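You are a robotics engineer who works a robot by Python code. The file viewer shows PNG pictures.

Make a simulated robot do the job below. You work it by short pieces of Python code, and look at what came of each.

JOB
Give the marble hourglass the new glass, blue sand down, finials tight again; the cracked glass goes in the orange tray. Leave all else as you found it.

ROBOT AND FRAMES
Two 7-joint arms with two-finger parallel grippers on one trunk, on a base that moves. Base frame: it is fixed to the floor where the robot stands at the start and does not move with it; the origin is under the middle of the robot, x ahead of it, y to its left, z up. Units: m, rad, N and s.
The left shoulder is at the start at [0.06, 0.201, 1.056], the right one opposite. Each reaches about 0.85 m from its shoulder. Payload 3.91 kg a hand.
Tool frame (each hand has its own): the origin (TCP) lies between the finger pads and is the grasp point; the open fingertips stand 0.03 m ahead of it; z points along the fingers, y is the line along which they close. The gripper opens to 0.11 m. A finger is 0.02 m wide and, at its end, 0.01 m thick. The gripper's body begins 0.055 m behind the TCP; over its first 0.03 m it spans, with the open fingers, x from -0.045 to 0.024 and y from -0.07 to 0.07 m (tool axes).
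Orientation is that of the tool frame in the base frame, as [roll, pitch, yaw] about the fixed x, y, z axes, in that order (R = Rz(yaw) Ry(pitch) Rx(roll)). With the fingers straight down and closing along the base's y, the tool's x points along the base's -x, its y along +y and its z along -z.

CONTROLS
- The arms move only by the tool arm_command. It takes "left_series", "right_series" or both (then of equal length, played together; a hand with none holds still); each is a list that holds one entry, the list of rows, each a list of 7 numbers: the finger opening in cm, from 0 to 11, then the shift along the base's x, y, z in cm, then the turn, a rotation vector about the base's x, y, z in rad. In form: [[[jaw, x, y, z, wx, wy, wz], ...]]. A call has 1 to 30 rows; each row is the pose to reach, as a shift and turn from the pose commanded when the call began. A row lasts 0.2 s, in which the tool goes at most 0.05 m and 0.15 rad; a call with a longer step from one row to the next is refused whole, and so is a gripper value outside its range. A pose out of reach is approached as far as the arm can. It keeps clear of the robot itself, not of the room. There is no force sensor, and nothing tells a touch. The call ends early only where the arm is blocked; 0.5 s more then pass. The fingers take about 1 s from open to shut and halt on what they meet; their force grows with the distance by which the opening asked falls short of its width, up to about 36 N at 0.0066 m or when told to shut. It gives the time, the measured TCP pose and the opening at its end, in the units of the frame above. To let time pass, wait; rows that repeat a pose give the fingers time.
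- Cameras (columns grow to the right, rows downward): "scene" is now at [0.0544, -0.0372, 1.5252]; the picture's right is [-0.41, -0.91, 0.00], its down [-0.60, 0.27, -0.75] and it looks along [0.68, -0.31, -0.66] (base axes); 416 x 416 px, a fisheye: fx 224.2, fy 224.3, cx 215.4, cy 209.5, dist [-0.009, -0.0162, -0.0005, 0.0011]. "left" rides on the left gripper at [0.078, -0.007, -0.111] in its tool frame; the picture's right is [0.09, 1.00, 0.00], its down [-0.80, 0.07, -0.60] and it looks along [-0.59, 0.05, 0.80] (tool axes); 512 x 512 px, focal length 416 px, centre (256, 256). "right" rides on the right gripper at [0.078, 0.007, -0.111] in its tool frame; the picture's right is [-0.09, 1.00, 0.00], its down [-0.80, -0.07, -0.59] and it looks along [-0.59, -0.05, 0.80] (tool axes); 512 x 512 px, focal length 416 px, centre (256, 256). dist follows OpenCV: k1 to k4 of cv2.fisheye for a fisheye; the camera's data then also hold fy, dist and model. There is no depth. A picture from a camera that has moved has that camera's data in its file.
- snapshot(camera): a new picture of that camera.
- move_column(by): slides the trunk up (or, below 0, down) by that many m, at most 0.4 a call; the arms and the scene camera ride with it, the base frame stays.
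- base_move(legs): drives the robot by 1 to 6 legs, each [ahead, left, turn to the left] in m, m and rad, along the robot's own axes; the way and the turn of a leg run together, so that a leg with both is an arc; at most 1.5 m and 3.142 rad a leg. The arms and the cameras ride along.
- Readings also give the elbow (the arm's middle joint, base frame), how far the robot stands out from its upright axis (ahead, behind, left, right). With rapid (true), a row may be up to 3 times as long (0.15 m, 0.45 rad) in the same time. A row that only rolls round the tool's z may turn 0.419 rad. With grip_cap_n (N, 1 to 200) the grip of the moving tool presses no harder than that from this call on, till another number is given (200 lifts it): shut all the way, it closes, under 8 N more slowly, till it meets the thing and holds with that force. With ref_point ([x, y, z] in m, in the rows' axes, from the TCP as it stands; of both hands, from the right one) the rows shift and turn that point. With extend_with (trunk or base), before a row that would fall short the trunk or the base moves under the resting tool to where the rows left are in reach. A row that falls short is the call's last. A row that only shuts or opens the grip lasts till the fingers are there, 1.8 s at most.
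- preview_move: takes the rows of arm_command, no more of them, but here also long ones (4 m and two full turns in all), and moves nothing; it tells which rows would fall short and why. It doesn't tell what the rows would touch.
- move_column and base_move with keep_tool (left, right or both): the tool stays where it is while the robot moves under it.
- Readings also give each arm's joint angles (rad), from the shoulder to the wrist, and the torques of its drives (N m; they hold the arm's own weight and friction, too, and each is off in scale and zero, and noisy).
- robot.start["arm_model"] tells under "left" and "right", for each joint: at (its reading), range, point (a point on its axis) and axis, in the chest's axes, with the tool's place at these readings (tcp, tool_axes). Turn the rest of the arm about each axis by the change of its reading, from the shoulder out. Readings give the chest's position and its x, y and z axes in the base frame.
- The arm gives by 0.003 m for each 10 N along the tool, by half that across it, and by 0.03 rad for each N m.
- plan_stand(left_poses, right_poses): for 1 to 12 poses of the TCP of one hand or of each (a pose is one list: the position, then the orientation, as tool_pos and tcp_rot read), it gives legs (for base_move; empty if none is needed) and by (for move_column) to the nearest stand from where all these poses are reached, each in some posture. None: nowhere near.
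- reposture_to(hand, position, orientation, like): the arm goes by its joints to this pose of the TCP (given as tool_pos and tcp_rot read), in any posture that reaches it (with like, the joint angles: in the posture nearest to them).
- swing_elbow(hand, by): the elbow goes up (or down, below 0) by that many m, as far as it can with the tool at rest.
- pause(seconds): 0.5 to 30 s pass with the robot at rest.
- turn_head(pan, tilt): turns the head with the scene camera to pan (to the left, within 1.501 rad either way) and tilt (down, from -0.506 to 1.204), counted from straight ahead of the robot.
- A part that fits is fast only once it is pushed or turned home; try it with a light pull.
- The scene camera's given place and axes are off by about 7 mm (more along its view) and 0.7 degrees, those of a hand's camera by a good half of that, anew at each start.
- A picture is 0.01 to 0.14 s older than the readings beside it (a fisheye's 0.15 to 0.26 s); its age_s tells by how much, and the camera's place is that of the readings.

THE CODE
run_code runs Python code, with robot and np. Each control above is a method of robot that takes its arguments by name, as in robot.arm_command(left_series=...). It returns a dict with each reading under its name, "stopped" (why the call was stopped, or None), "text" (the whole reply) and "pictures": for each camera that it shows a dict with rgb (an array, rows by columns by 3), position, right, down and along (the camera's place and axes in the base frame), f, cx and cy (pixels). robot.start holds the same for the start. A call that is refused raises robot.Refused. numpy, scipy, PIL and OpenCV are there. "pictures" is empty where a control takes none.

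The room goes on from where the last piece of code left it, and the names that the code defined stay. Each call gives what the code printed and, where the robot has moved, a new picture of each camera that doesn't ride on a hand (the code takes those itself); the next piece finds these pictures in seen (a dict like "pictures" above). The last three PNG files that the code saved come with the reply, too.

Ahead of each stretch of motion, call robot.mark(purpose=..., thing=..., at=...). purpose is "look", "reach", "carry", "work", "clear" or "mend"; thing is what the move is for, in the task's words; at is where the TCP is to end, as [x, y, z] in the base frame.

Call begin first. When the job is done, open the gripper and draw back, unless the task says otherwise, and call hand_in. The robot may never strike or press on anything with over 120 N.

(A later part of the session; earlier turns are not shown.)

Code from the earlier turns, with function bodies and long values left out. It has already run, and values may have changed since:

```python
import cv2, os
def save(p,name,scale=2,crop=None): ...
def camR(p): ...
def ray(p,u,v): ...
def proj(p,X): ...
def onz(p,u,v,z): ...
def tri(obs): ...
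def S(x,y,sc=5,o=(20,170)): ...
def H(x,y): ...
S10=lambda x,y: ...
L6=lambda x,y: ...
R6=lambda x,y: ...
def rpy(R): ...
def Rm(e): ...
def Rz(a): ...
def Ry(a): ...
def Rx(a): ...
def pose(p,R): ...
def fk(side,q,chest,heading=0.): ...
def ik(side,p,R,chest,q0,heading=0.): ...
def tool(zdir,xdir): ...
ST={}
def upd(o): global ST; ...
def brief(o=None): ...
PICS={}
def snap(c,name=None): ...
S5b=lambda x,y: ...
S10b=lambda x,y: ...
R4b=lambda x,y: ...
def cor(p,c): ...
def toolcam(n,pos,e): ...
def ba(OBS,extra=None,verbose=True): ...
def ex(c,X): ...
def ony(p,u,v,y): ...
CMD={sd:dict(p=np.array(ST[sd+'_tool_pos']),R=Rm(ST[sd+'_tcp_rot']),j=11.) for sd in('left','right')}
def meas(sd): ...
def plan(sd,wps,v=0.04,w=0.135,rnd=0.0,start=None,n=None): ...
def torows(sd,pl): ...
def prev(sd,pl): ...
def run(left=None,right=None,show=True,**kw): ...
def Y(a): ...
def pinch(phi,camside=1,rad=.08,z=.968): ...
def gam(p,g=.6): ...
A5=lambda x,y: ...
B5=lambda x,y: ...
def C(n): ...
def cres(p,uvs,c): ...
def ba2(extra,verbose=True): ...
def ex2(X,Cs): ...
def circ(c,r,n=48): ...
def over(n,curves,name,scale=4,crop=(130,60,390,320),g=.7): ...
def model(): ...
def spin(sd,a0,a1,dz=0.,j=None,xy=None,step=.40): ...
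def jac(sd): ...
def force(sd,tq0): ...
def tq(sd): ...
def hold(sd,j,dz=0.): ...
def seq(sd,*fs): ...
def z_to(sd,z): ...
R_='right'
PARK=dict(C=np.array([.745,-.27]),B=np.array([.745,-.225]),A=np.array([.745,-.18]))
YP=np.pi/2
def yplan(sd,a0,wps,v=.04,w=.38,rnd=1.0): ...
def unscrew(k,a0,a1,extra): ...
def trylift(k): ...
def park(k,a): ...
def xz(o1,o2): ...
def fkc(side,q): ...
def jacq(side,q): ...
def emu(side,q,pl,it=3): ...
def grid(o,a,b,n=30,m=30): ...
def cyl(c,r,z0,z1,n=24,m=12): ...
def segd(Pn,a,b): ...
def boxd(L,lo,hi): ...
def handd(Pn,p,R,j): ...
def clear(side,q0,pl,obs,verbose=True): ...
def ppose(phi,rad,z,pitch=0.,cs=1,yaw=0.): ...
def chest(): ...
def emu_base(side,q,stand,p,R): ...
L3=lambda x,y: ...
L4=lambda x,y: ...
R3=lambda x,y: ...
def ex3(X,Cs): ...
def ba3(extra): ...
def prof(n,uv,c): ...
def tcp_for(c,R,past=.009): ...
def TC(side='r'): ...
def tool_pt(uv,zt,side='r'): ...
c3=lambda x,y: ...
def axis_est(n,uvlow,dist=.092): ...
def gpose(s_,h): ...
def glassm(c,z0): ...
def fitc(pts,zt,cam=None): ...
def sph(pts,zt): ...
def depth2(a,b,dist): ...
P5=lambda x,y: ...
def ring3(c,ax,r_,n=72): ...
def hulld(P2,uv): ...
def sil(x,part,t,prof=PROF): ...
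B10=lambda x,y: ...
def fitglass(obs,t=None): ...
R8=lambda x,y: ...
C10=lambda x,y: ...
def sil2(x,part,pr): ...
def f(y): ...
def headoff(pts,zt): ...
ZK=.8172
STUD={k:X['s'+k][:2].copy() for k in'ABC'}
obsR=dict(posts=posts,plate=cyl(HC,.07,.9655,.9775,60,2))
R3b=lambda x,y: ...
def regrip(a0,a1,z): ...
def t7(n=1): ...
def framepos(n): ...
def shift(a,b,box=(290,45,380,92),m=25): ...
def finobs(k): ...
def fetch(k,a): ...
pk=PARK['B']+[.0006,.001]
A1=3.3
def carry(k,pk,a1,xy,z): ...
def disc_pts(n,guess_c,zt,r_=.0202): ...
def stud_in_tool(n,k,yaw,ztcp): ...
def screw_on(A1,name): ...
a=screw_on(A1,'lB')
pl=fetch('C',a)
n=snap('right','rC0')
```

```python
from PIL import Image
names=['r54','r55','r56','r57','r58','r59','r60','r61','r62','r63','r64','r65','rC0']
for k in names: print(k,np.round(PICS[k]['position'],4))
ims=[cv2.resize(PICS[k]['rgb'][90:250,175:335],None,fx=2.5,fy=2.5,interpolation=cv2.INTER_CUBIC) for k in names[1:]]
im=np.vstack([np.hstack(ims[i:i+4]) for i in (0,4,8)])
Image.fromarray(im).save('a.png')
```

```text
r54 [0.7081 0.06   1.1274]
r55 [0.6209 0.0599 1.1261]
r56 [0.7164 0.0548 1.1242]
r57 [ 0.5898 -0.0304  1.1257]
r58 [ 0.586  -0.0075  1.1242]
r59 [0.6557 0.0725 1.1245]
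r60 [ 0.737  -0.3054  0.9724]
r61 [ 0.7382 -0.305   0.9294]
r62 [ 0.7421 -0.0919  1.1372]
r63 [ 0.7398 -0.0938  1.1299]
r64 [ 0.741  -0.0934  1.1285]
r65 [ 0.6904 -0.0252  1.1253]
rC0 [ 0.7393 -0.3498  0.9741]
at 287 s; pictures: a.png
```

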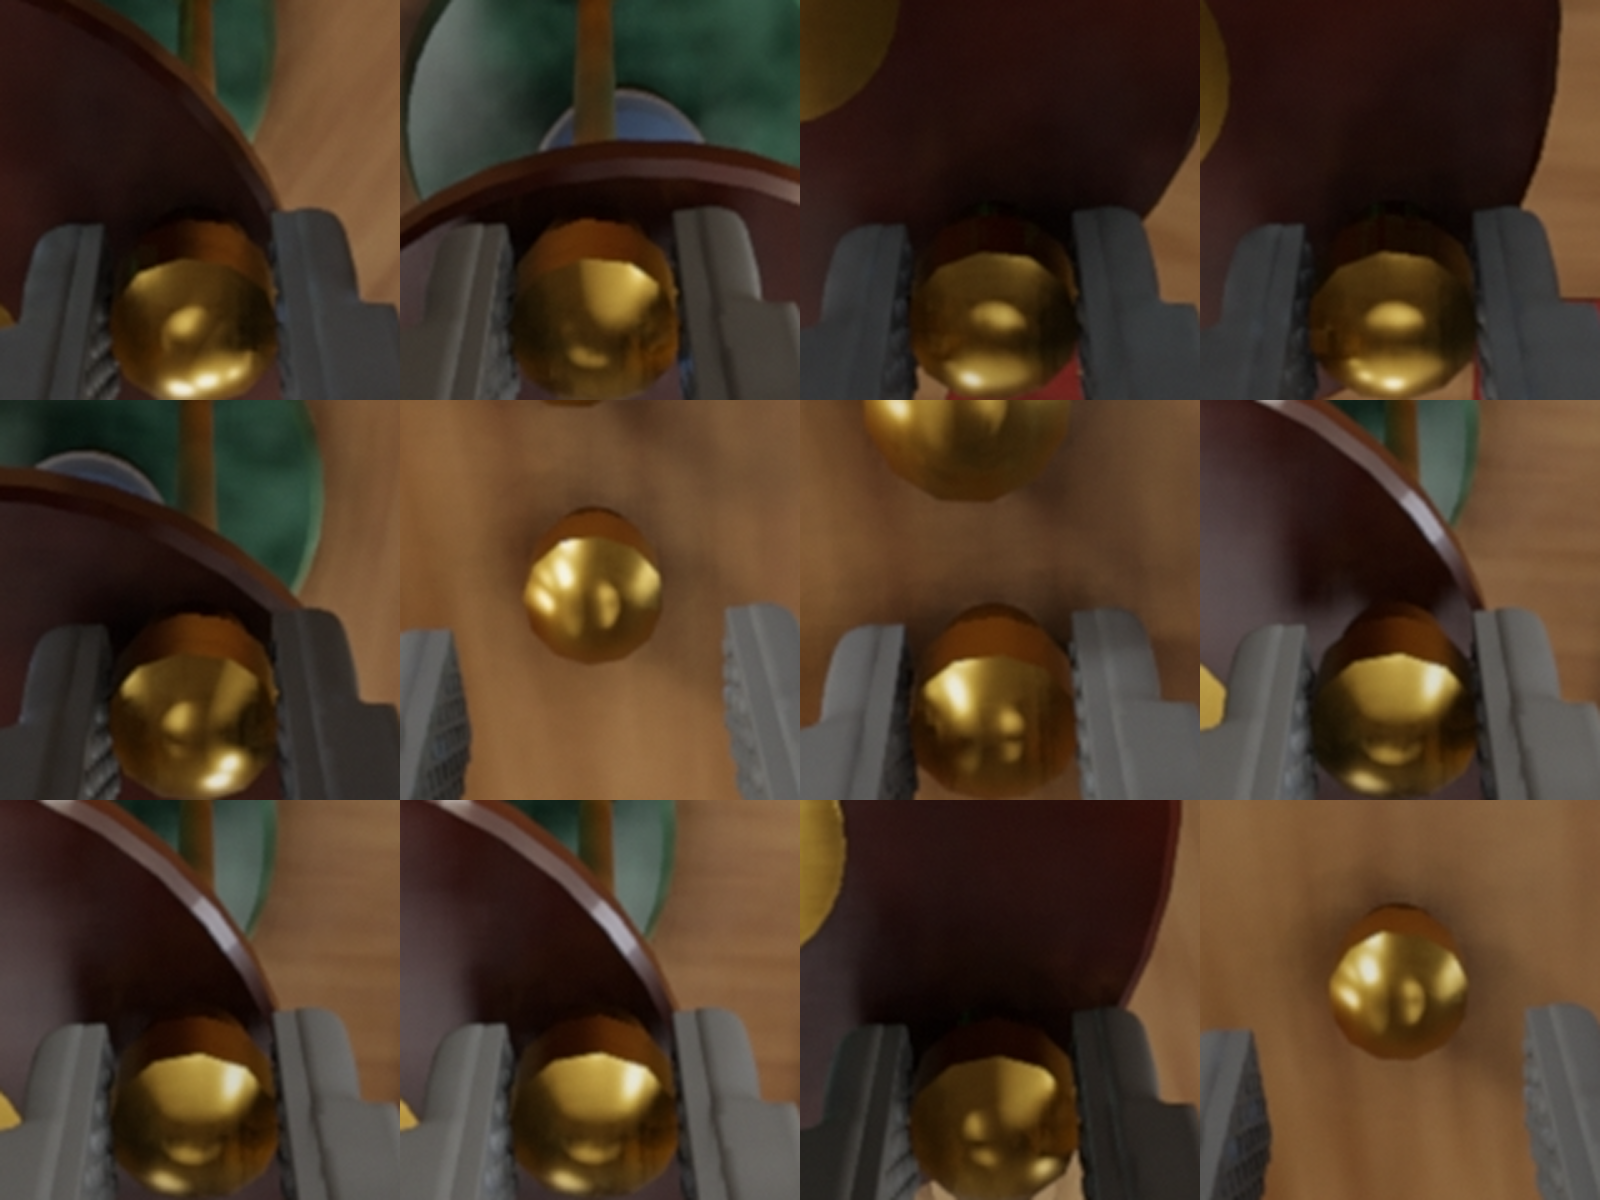

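```python
def bp(n,u,v,z):
    p=C(n);d=np.array(p['along'])+np.array(p['right'])*(u-p['cx'])/p['f']+np.array(p['down'])*(v-p['cy'])/p['f']
    o=np.array(p['position']);return o+d*(z-o[2])/d[2]
b=bp('r60',175+194/2.5,90+198/2.5,.802);c=bp('rC0',175+198/2.5,90+193/2.5,.802)
print(b,c,b[:2]-PARK['B'],c[:2]-PARK['C'],pk)
for k in('r60','r61','rC0'):print(k,{q:np.round(PICS[k][q],4) for q in('position','right','down','along')})
```

```text
[ 0.7438 -0.226   0.802 ] [ 0.7442 -0.2713  0.802 ] [-0.0012 -0.001 ] [-0.0008 -0.0013] [ 0.7456 -0.224 ]
r60 {'position': array([ 0.737 , -0.3054,  0.9724]), 'right': array([-0.9961,  0.089 , -0.0017]), 'down': array([0.0703, 0.7994, 0.5967]), 'along': array([ 0.0545,  0.5942, -0.8025])}
r61 {'position': array([ 0.7382, -0.305 ,  0.9294]), 'right': array([-0.996 ,  0.0896,  0.0062]), 'down': array([0.0755, 0.7984, 0.5974]), 'along': array([ 0.0486,  0.5954, -0.8019])}
rC0 {'position': array([ 0.7393, -0.3498,  0.9741]), 'right': array([-0.996 ,  0.0888,  0.0045]), 'down': array([0.0741, 0.8015, 0.5933]), 'along': array([ 0.0491,  0.5913, -0.805 ])}
at 287 s; pictures: none, as the robot has not moved
```

```python
pk=PARK['C']+[.0008,.0008]
robot.mark(purpose='reach',thing='third finial',at=[*map(float,pk),ZK])
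run(right=plan(R_,[(np.r_[pk,ZK],None,3.2)],v=.018)+[(np.r_[pk,ZK],Y(YP),0.)])
snap('right','rC1')
ims=[cv2.resize(PICS[k]['rgb'][130:290,175:335],None,fx=4,fy=4,interpolation=cv2.INTER_CUBIC) for k in ('r61','rC1')]
Image.fromarray(np.hstack(ims)).save('a.png')
A1=3.3; xy=STUD['C']+[.001,.0005]
pl=carry('C',pk,A1,xy,1.027)
res=clear(R_,ST['right_joint angles'],pl,obsR)
print(YP,len(pl))
for r in pl: print(np.round(r[0],3))
```

```text
right p [ 0.7455 -0.2702  0.8178] err mm [-0.3 -1.   0.6] rot err [-0.     0.003  0.001] open 0.0238 q [0.812, 0.67, 0.19, 1.573, -0.572, 0.752, -1.421] tq [-3.42, -15.77, 2.26, -4.21, -0.01, -0.07, 0.02] t 288.7
{'posts': (np.float64(0.01), 'fing', 13), 'plate': (np.float64(0.02), 'fing', 13), 'fin': (np.float64(0.064), 'fing', 12), 'glass': (np.float64(0.039), 'fing', 13), 'finB': (np.float64(0.019), 'fing', 10)} jm (np.float64(0.53), 7, 13) err 0.0 n 14 q [ 0.6   0.12  0.78  2.01 -0.47  1.15 -2.47] elbow [ 0.393 -0.26   1.361]
1.5707963267948966 14
[ 0.746 -0.269  0.835]
[ 0.746 -0.269  0.87 ]
[ 0.745 -0.269  0.903]
[ 0.745 -0.269  0.937]
[ 0.737 -0.259  0.965]
[ 0.721 -0.239  0.987]
[ 0.702 -0.216  1.008]
[ 0.684 -0.193  1.029]
[ 0.665 -0.168  1.045]
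[ 0.644 -0.139  1.05 ]
[ 0.623 -0.108  1.05 ]
[ 0.603 -0.077  1.05 ]
[ 0.586 -0.053  1.042]
[ 0.584 -0.05   1.027]
at 289 s; pictures: scene, a.png
```

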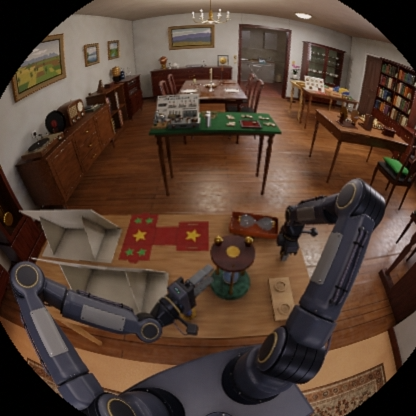

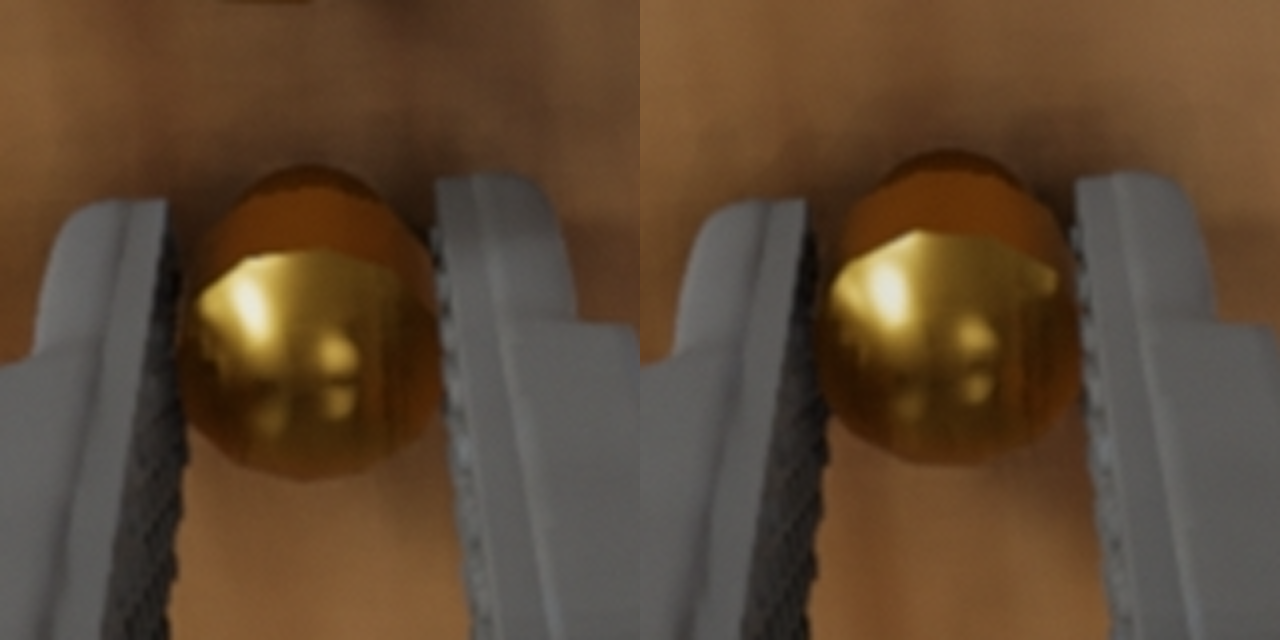

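```python
for k,(u,v) in {'r61':(310,350),'rC1':(310,335)}.items():
    print(k,PICS[k]['position'],bp(k,175+u/4,130+v/4,.802))
    for zt in(.015,.0155): print(zt,tool_pt((175+u/4,130+v/4),zt)*1000)
ims=[cv2.resize(PICS[k]['rgb'][150:270,190:320],None,fx=4,fy=4,interpolation=cv2.INTER_CUBIC) for k in ('r61','rC1','r62','r64','r65','r55')]
Image.fromarray(np.vstack([np.hstack(ims[:3]),np.hstack(ims[3:])])).save('a.png')
```

```text
r61 [ 0.7382 -0.305   0.9294] [ 0.7438 -0.2264  0.802 ]
0.015 [ 1.7362  0.2166 15.    ]
0.0155 [ 1.4307  0.1873 15.5   ]
rC1 [ 0.7382 -0.3484  0.9302] [ 0.744  -0.2716  0.802 ]
0.015 [ 3.29    0.3549 15.    ]
0.0155 [ 2.9906  0.3262 15.5   ]
at 289 s; pictures: a.png
```

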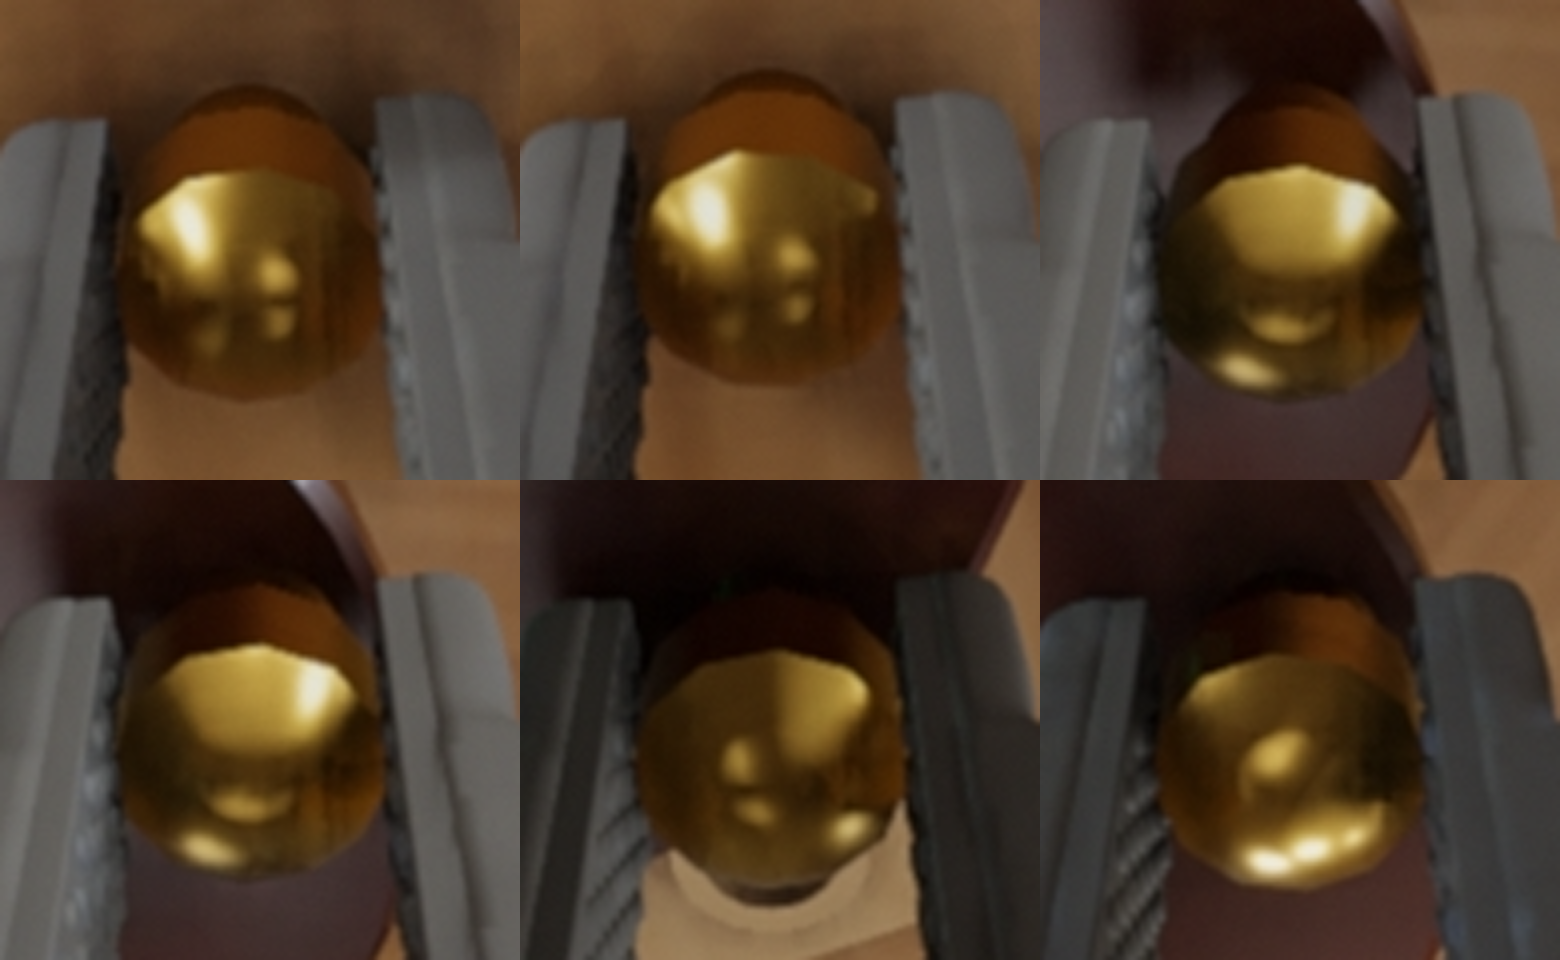

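```python
EC=np.array([.0011,0,0]);DZ=.0008
xy=STUD['C']+[.001,.0005]-(Y(A1)@EC)[:2]
pl=carry('C',pk,A1,xy,1.027+DZ)
robot.mark(purpose='carry',thing='third finial',at=[*map(float,xy),1.016])
run(right=pl)
tr0=tq(R_)
snap('right','rC2');snap('left','lC0')
r=stud_in_tool('rC2','C',A1,ST['right_tool_pos'][2]);print(r, stud_in_tool('rC2','C',A1,1.027+DZ))
save(PICS['rC2'],'a.png',2,(0,0,512,400))
save(PICS['lC0'],'b.png',8,(170,0,320,110))
```

```text
right p [ 0.5838 -0.0496  1.0275] err mm [ 0.6  0.8 -0.3] rot err [-0.001  0.001 -0.   ] open 0.0238 q [0.634, 0.113, 0.806, 2.025, -0.478, 1.134, -2.47] tq [-1.64, -8.14, 2.06, -6.17, 0.08, -0.06, -0.03] t 292.7
(array([ 1.94, -1.52]), 23, np.float64(0.19)) (array([ 1.85, -1.5 ]), 23, np.float64(0.16))
at 293 s; pictures: scene, a.png, b.png
```

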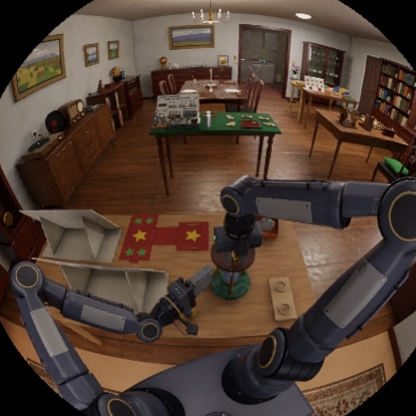

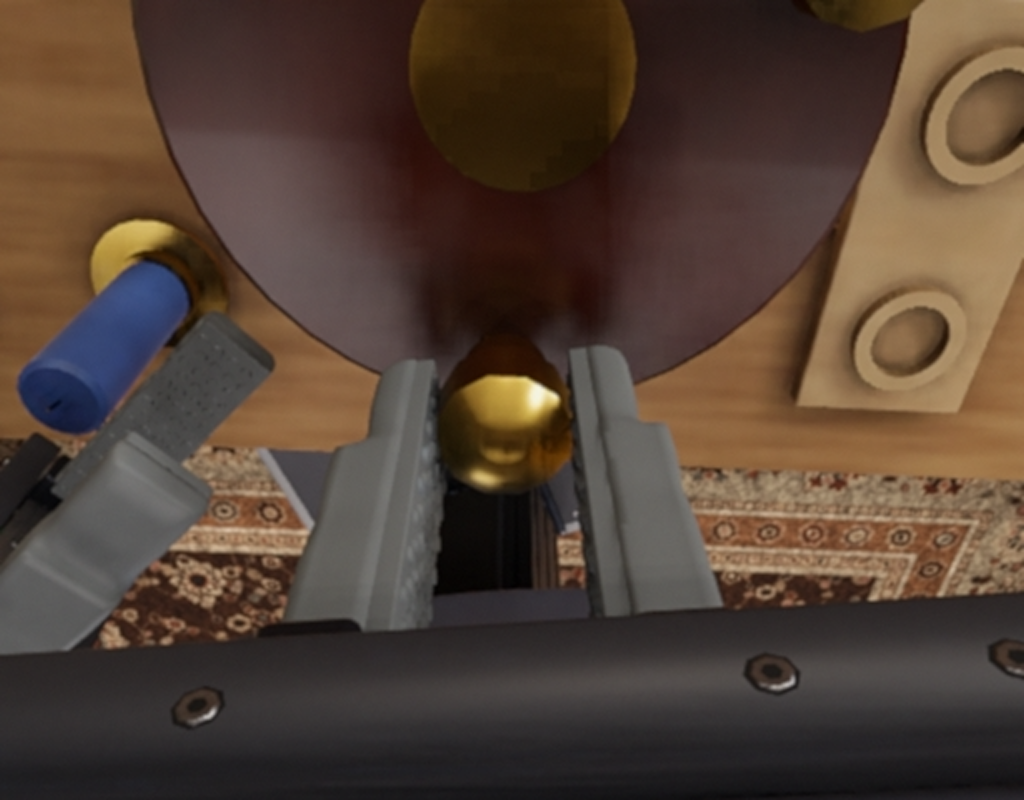

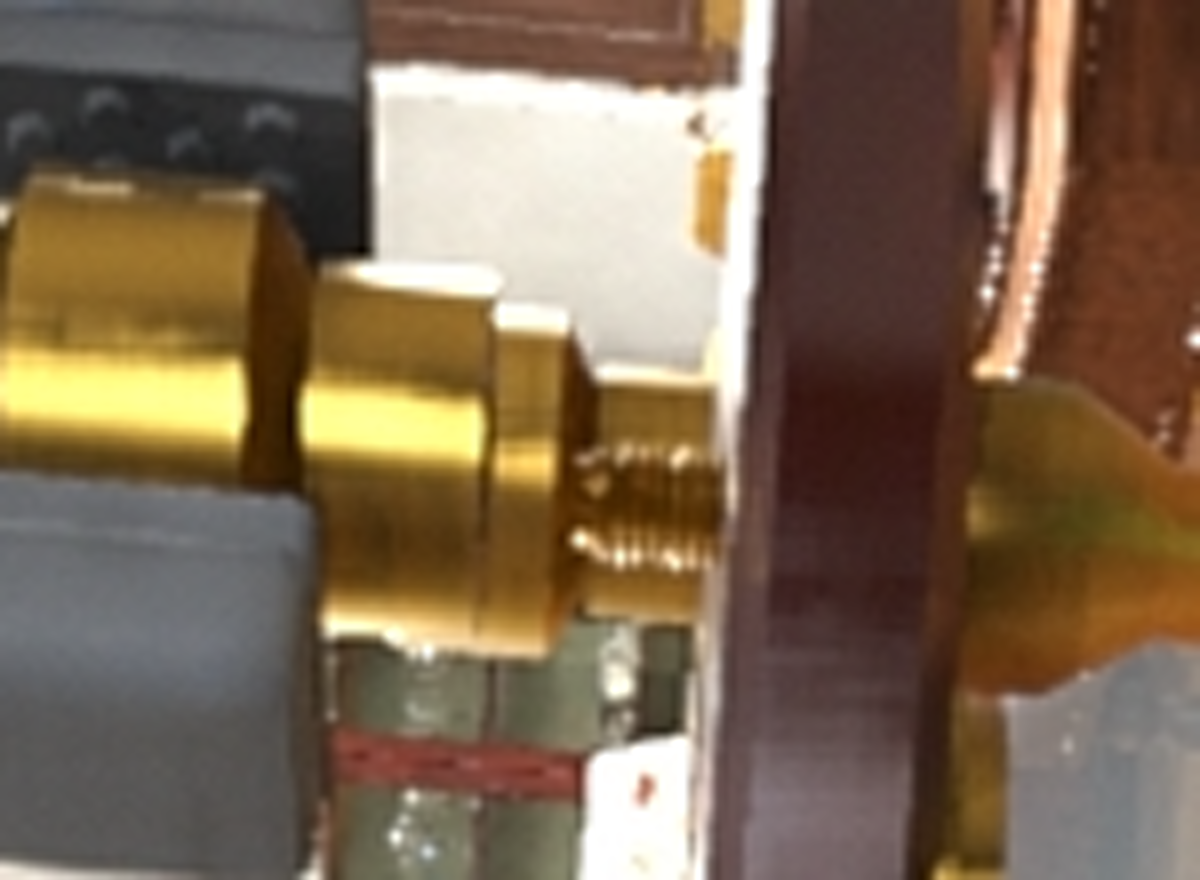

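```python
xy=xy+np.array([-.0009,.0019])
robot.mark(purpose='carry',thing='third finial',at=[*map(float,xy),1.016])
run(right=[(np.r_[xy,1.0252],Y(A1),0.)])
snap('right','rC3');snap('left','lC00')
print(stud_in_tool('rC3','C',A1,ST['right_tool_pos'][2]),force(R_,tr0))
save(PICS['rC3'],'a.png',6,(170,130,340,280))
save(PICS['lC00'],'b.png',12,(190,15,290,100))
```

```text
right p [ 0.5826 -0.0496  1.0248] err mm [ 0.3 -1.1 -0.4] rot err [ 0.     0.001 -0.   ] open 0.0238 q [0.627, 0.12, 0.806, 2.03, -0.483, 1.129, -2.457] tq [-2.27, -7.93, 2.53, -5.47, -0.06, -0.15, 0.03] t 293.2
(array([2.35, 0.03]), 16, np.float64(0.17)) [-0.0073  0.867  -1.1251]
at 293 s; pictures: scene, a.png, b.png
```

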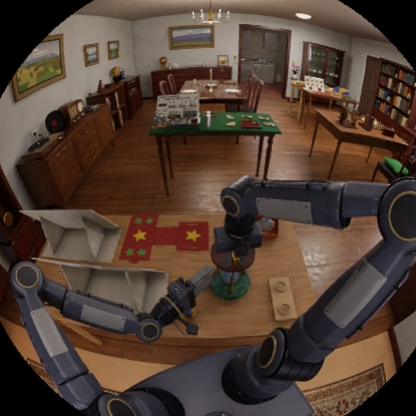

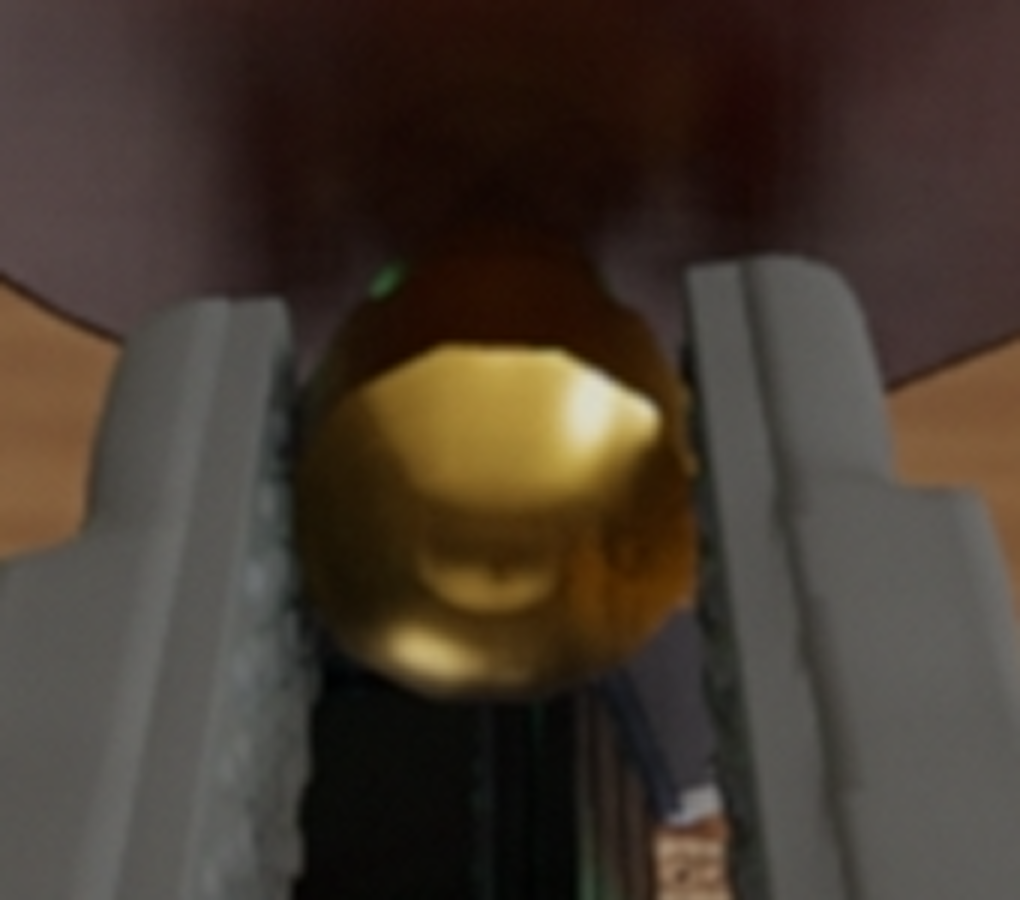

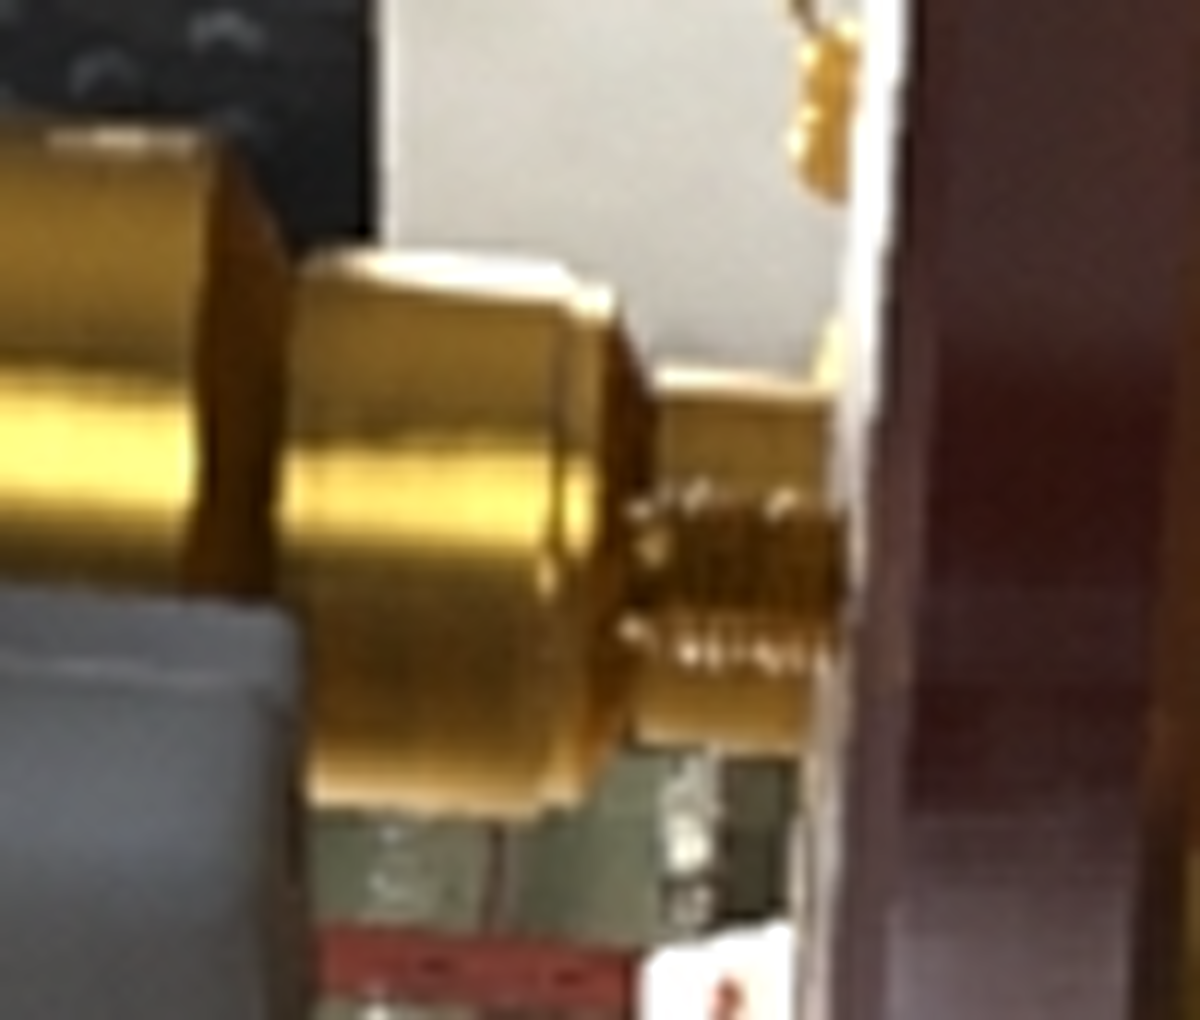

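```python
xy=xy+np.array([.0001,.0002])
run(right=[(np.r_[xy,z+DZ],Y(A1),0.) for z in(1.0225,1.0205,1.0185)])
F=force(R_,tr0);print(F)
if F[2]>-3.5:
    robot.mark(purpose='work',thing='third finial',at=[*map(float,xy),1.013])
    run(right=[(np.r_[xy,z+DZ],Y(A1),0.) for z in(1.017,1.0152)])
    print(force(R_,tr0))
snap('right','rC4');snap('left','lC01')
print(stud_in_tool('rC4','C',A1,ST['right_tool_pos'][2]),ST["right joints allow a turn about the tool's z of"])
save(PICS['rC4'],'a.png',6,(170,130,340,280))
save(PICS['lC01'],'b.png',12,(190,15,290,100))
```

```text
right p [ 0.583  -0.0502  1.0186] err mm [ 0.6 -1.9 -0.7] rot err [-0.001  0.001 -0.002] open 0.0238 q [0.625, 0.133, 0.803, 2.04, -0.497, 1.114, -2.445] tq [-2.17, -8.43, 2.34, -5.35, -0.04, -0.14, 0.01] t 294.1
[-0.3687  0.5571 -0.6664]
right p [ 0.5822 -0.0494  1.0165] err mm [-0.2 -1.1  0.5] rot err [-0.001  0.001 -0.002] open 0.0238 q [0.623, 0.14, 0.801, 2.042, -0.504, 1.11, -2.44] tq [-2.76, -6.85, 2.43, -5.38, 0.05, -0.42, 0.03] t 294.7
[ 1.3094  2.1162 -3.7765]
(array([ 0.8 , -0.04]), 15, np.float64(0.19)) [5.585, -1.222]
at 295 s; pictures: scene, a.png, b.png
```

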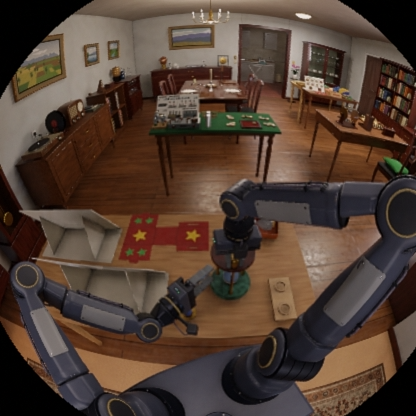

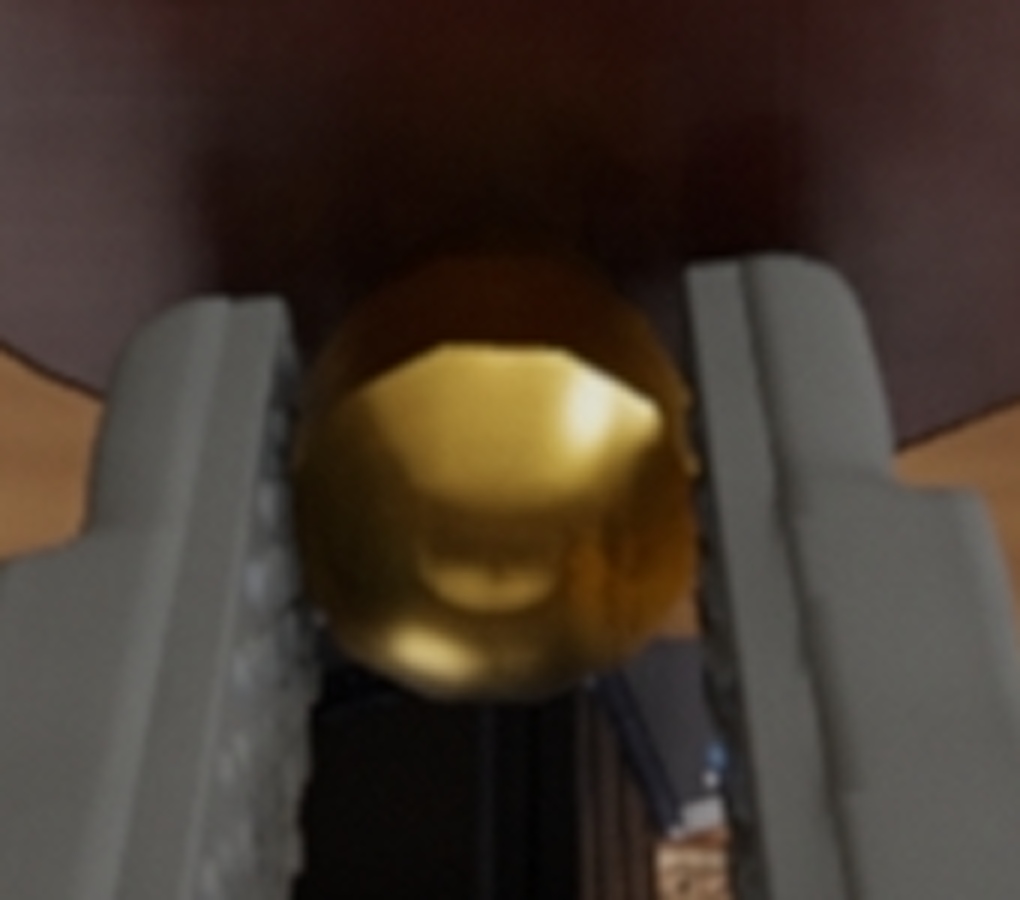

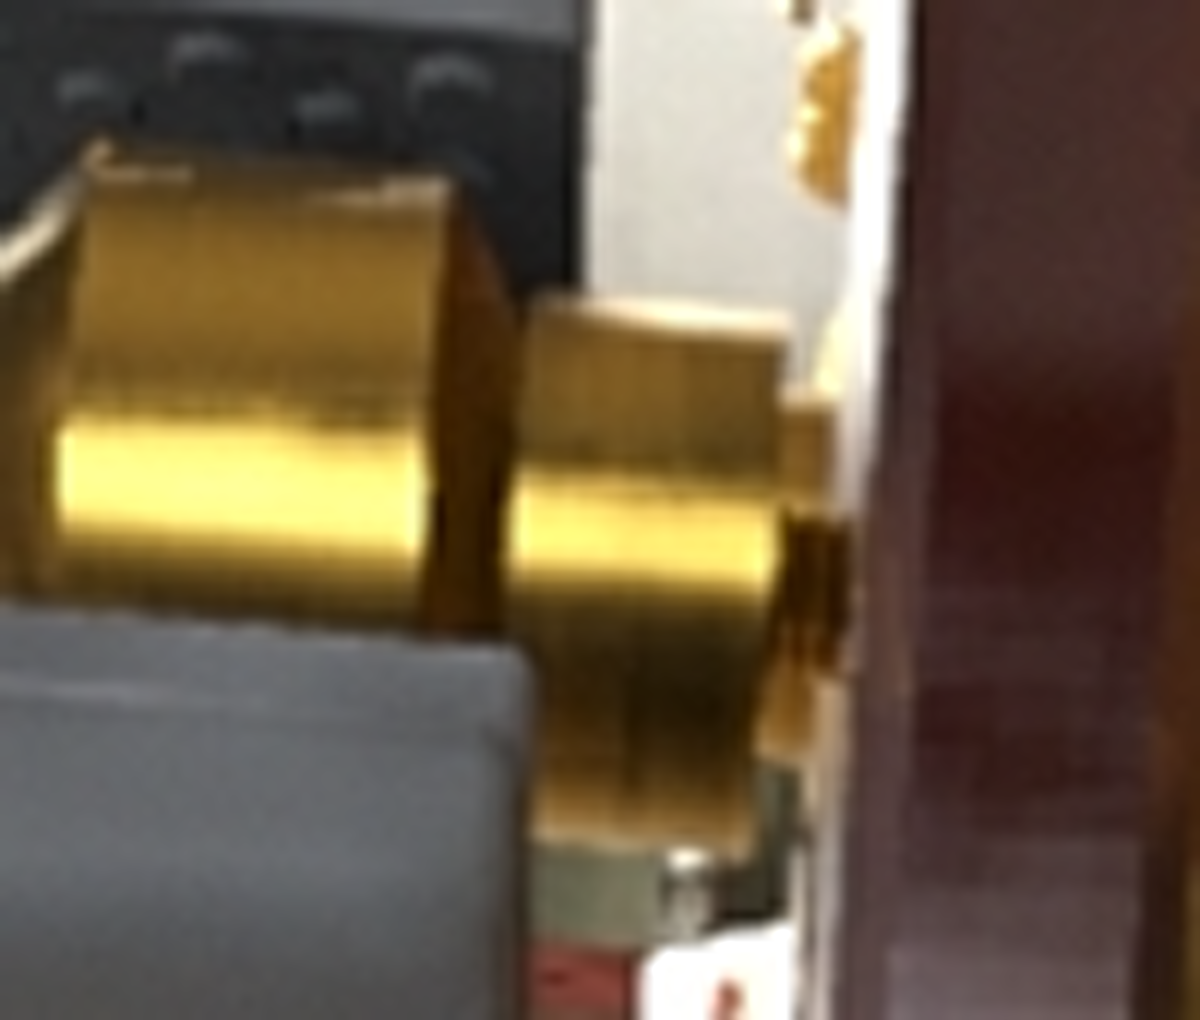

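```python
SC=xy+(Y(A1)@EC)[:2];print(SC)
S_=4.712
pl=spin(R_,A1,A1-S_,-.0008)
n_=len(pl);SC2=np.array([.5834,-.0487])
pl2=[]
for i,(p,R,j) in enumerate(pl):
    u=(i+1)/n_;c_=SC+(SC2-SC)*u
    pl2.append((np.r_[c_-(R@EC)[:2],p[2]],R,j))
robot.mark(purpose='work',thing='third finial',at=[*map(float,SC2),1.013])
ref=framepos('lref');print('shift before',shift(ref,framepos('lC01')))
run(right=pl2)
print(force(R_,tr0),t7())
snap('right','rC5');print('shift',shift(ref,framepos('lC1')))
save(PICS['rC5'],'a.png',2,(0,0,512,400))
save(PICS['lC1'],'b.png',12,(190,15,290,100))
```

```text
[ 0.5835 -0.0481]
shift before [-0.02 -0.  ]
right p [ 0.5839 -0.0504  1.0173] err mm [ 0.3 -0.6  2.1] rot err [-0.002 -0.002  0.   ] open 0.0238 q [0.094, 0.103, 0.216, 2.042, -0.429, 1.07, 2.189] tq [-1.96, -6.64, 1.34, -4.09, 0.1, 0.27, 0.03] t 297.7
[-1.7416  0.2206 -5.1712] 0.03
shift [ 0.23 -0.58]
at 298 s; pictures: scene, a.png, b.png
```

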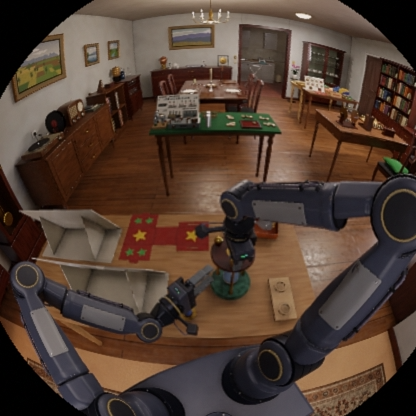

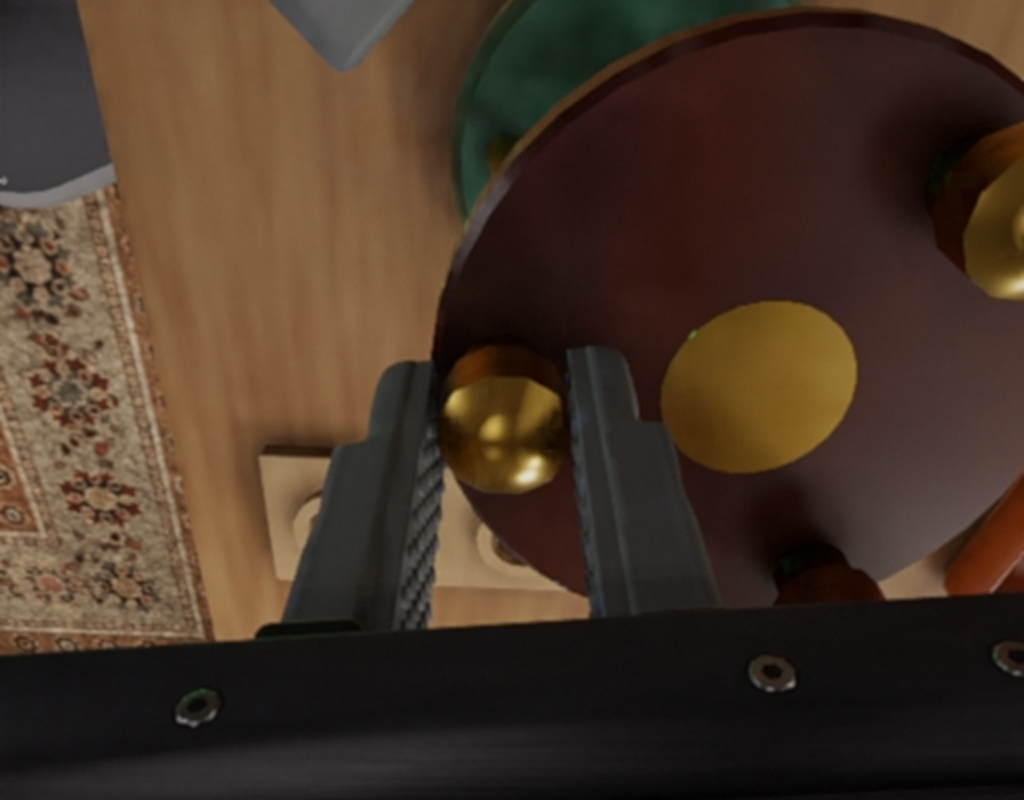

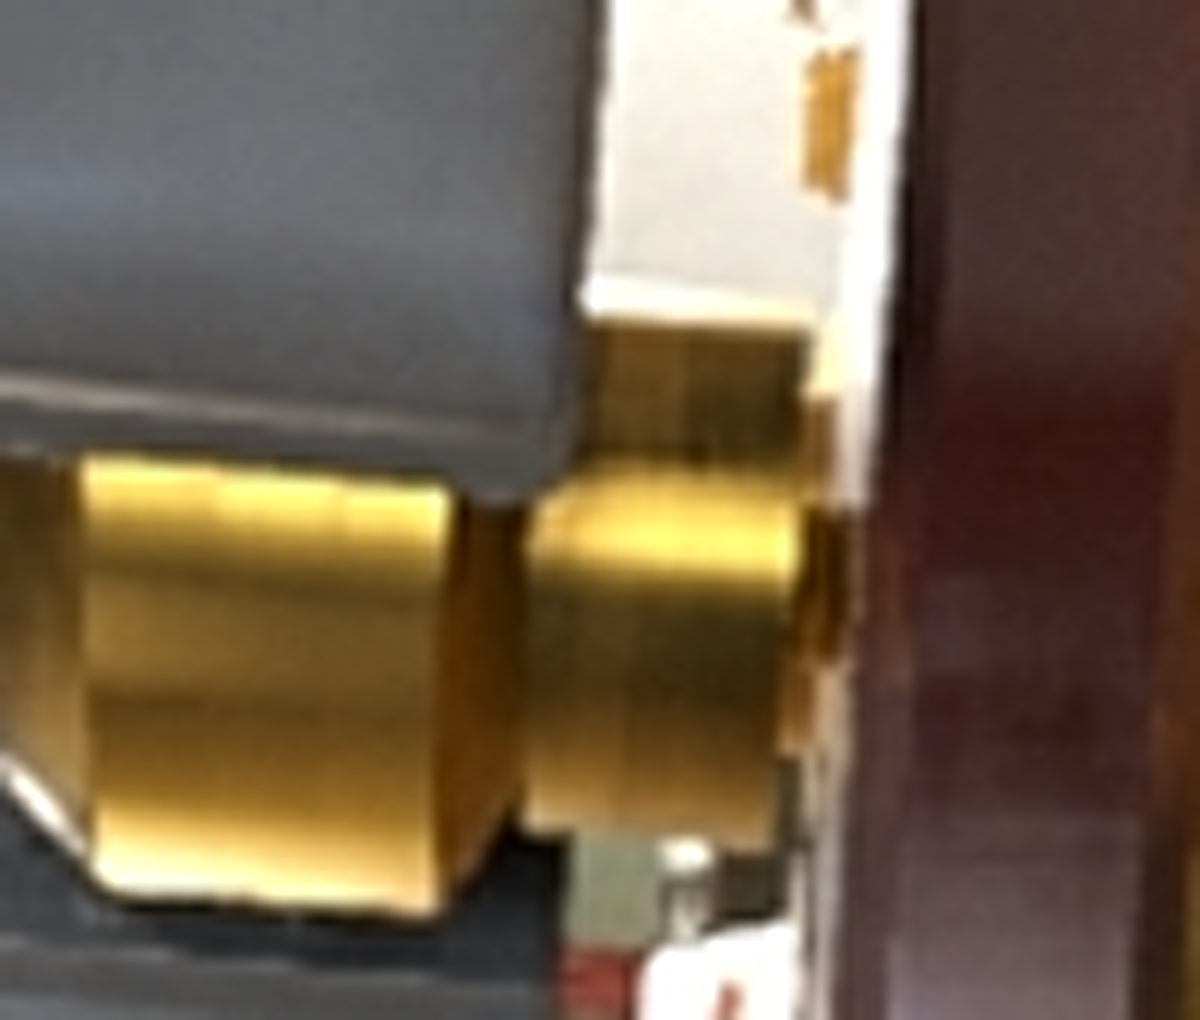

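```python
SC2=np.array([.5835,-.049])
def regrip2(a0,a1,z): return seq(R_,lambda:hold(R_,3.7),lambda:spin(R_,a0,a1,z_to(R_,z),xy=SC2),lambda:hold(R_,0.))
robot.mark(purpose='work',thing='third finial',at=[*map(float,SC2),1.013])
for i in(1,2):
    run(right=regrip2(A1-S_,A1,1.0160-.00075*i),show=False);run(right=spin(R_,A1,A1-S_,-.0009))
    print(force(R_,tr0),t7(),shift(ref,framepos('lC2')))
run(right=regrip2(A1-S_,A1,1.0137),show=False)
a=A1-(18.7-3*S_);run(right=spin(R_,A1,a,-.0008));tot=18.7
print(t7(),shift(ref,framepos('lC2')))
for i in range(6):
    if t7()>.26:break
    da=.25 if t7()<.1 else .18
    run(right=[(CMD[R_]['p'],Y(a-da),0.)],show=False);a-=da;tot+=da
    sh=shift(ref,framepos('lC2'));print('turns',round(tot/6.283,3),'t7',t7(),'shift',sh)
    if abs(sh).max()>2.5:break
print(ST['right_joint angles'],ST['right_opening'])
snap('right','rC6')
save(PICS['rC6'],'a.png',2,(0,0,512,400))
save(PICS['lC2'],'b.png',12,(190,15,290,100))
save(PICS['lC2'],'c.png',2)
```

```text
right p [ 0.584  -0.0493  1.0148] err mm [ 0.5 -0.3  0.4] rot err [-0.001 -0.004  0.   ] open 0.0238 q [0.126, 0.106, 0.251, 2.047, -0.436, 1.063, 2.197] tq [-3.7, -6.86, 3.5, -4.34, 0.81, 0.06, 0.03] t 305.5
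[-2.3683  5.3155 -1.9029] 0.03 [-0.08 -0.41]
right p [ 0.5844 -0.0496  1.0126] err mm [ 0.9 -0.6 -1. ] rot err [-0.001  0.    -0.002] open 0.0238 q [0.147, 0.11, 0.278, 2.046, -0.438, 1.066, 2.203] tq [-2.49, -7.09, 2.62, -5.15, 0.47, -0.08, -0.06] t 313.0
[-0.7293  2.6966 -2.2829] -0.06 [-0.1   0.25]
right p [ 0.5839 -0.0484  1.0127] err mm [ 0.4  0.6 -0.2] rot err [ 0.003 -0.004 -0.002] open 0.0238 q [0.145, 0.11, 0.272, 2.051, -0.438, 1.056, 2.054] tq [-2.93, -7.27, 2.24, -4.9, 0.45, 0.07, 0.01] t 320.3
0.01 [-0.14  0.17]
turns 3.016 t7 0.03 shift [-0.23 -0.01]
turns 3.056 t7 0.21 shift [-0.05 -0.07]
turns 3.085 t7 0.31 shift [-0.15  0.15]
[0.075, 0.108, 0.199, 2.051, -0.431, 1.054, 2.723] 0.0238
at 322 s; pictures: scene, a.png, b.png, c.png
```

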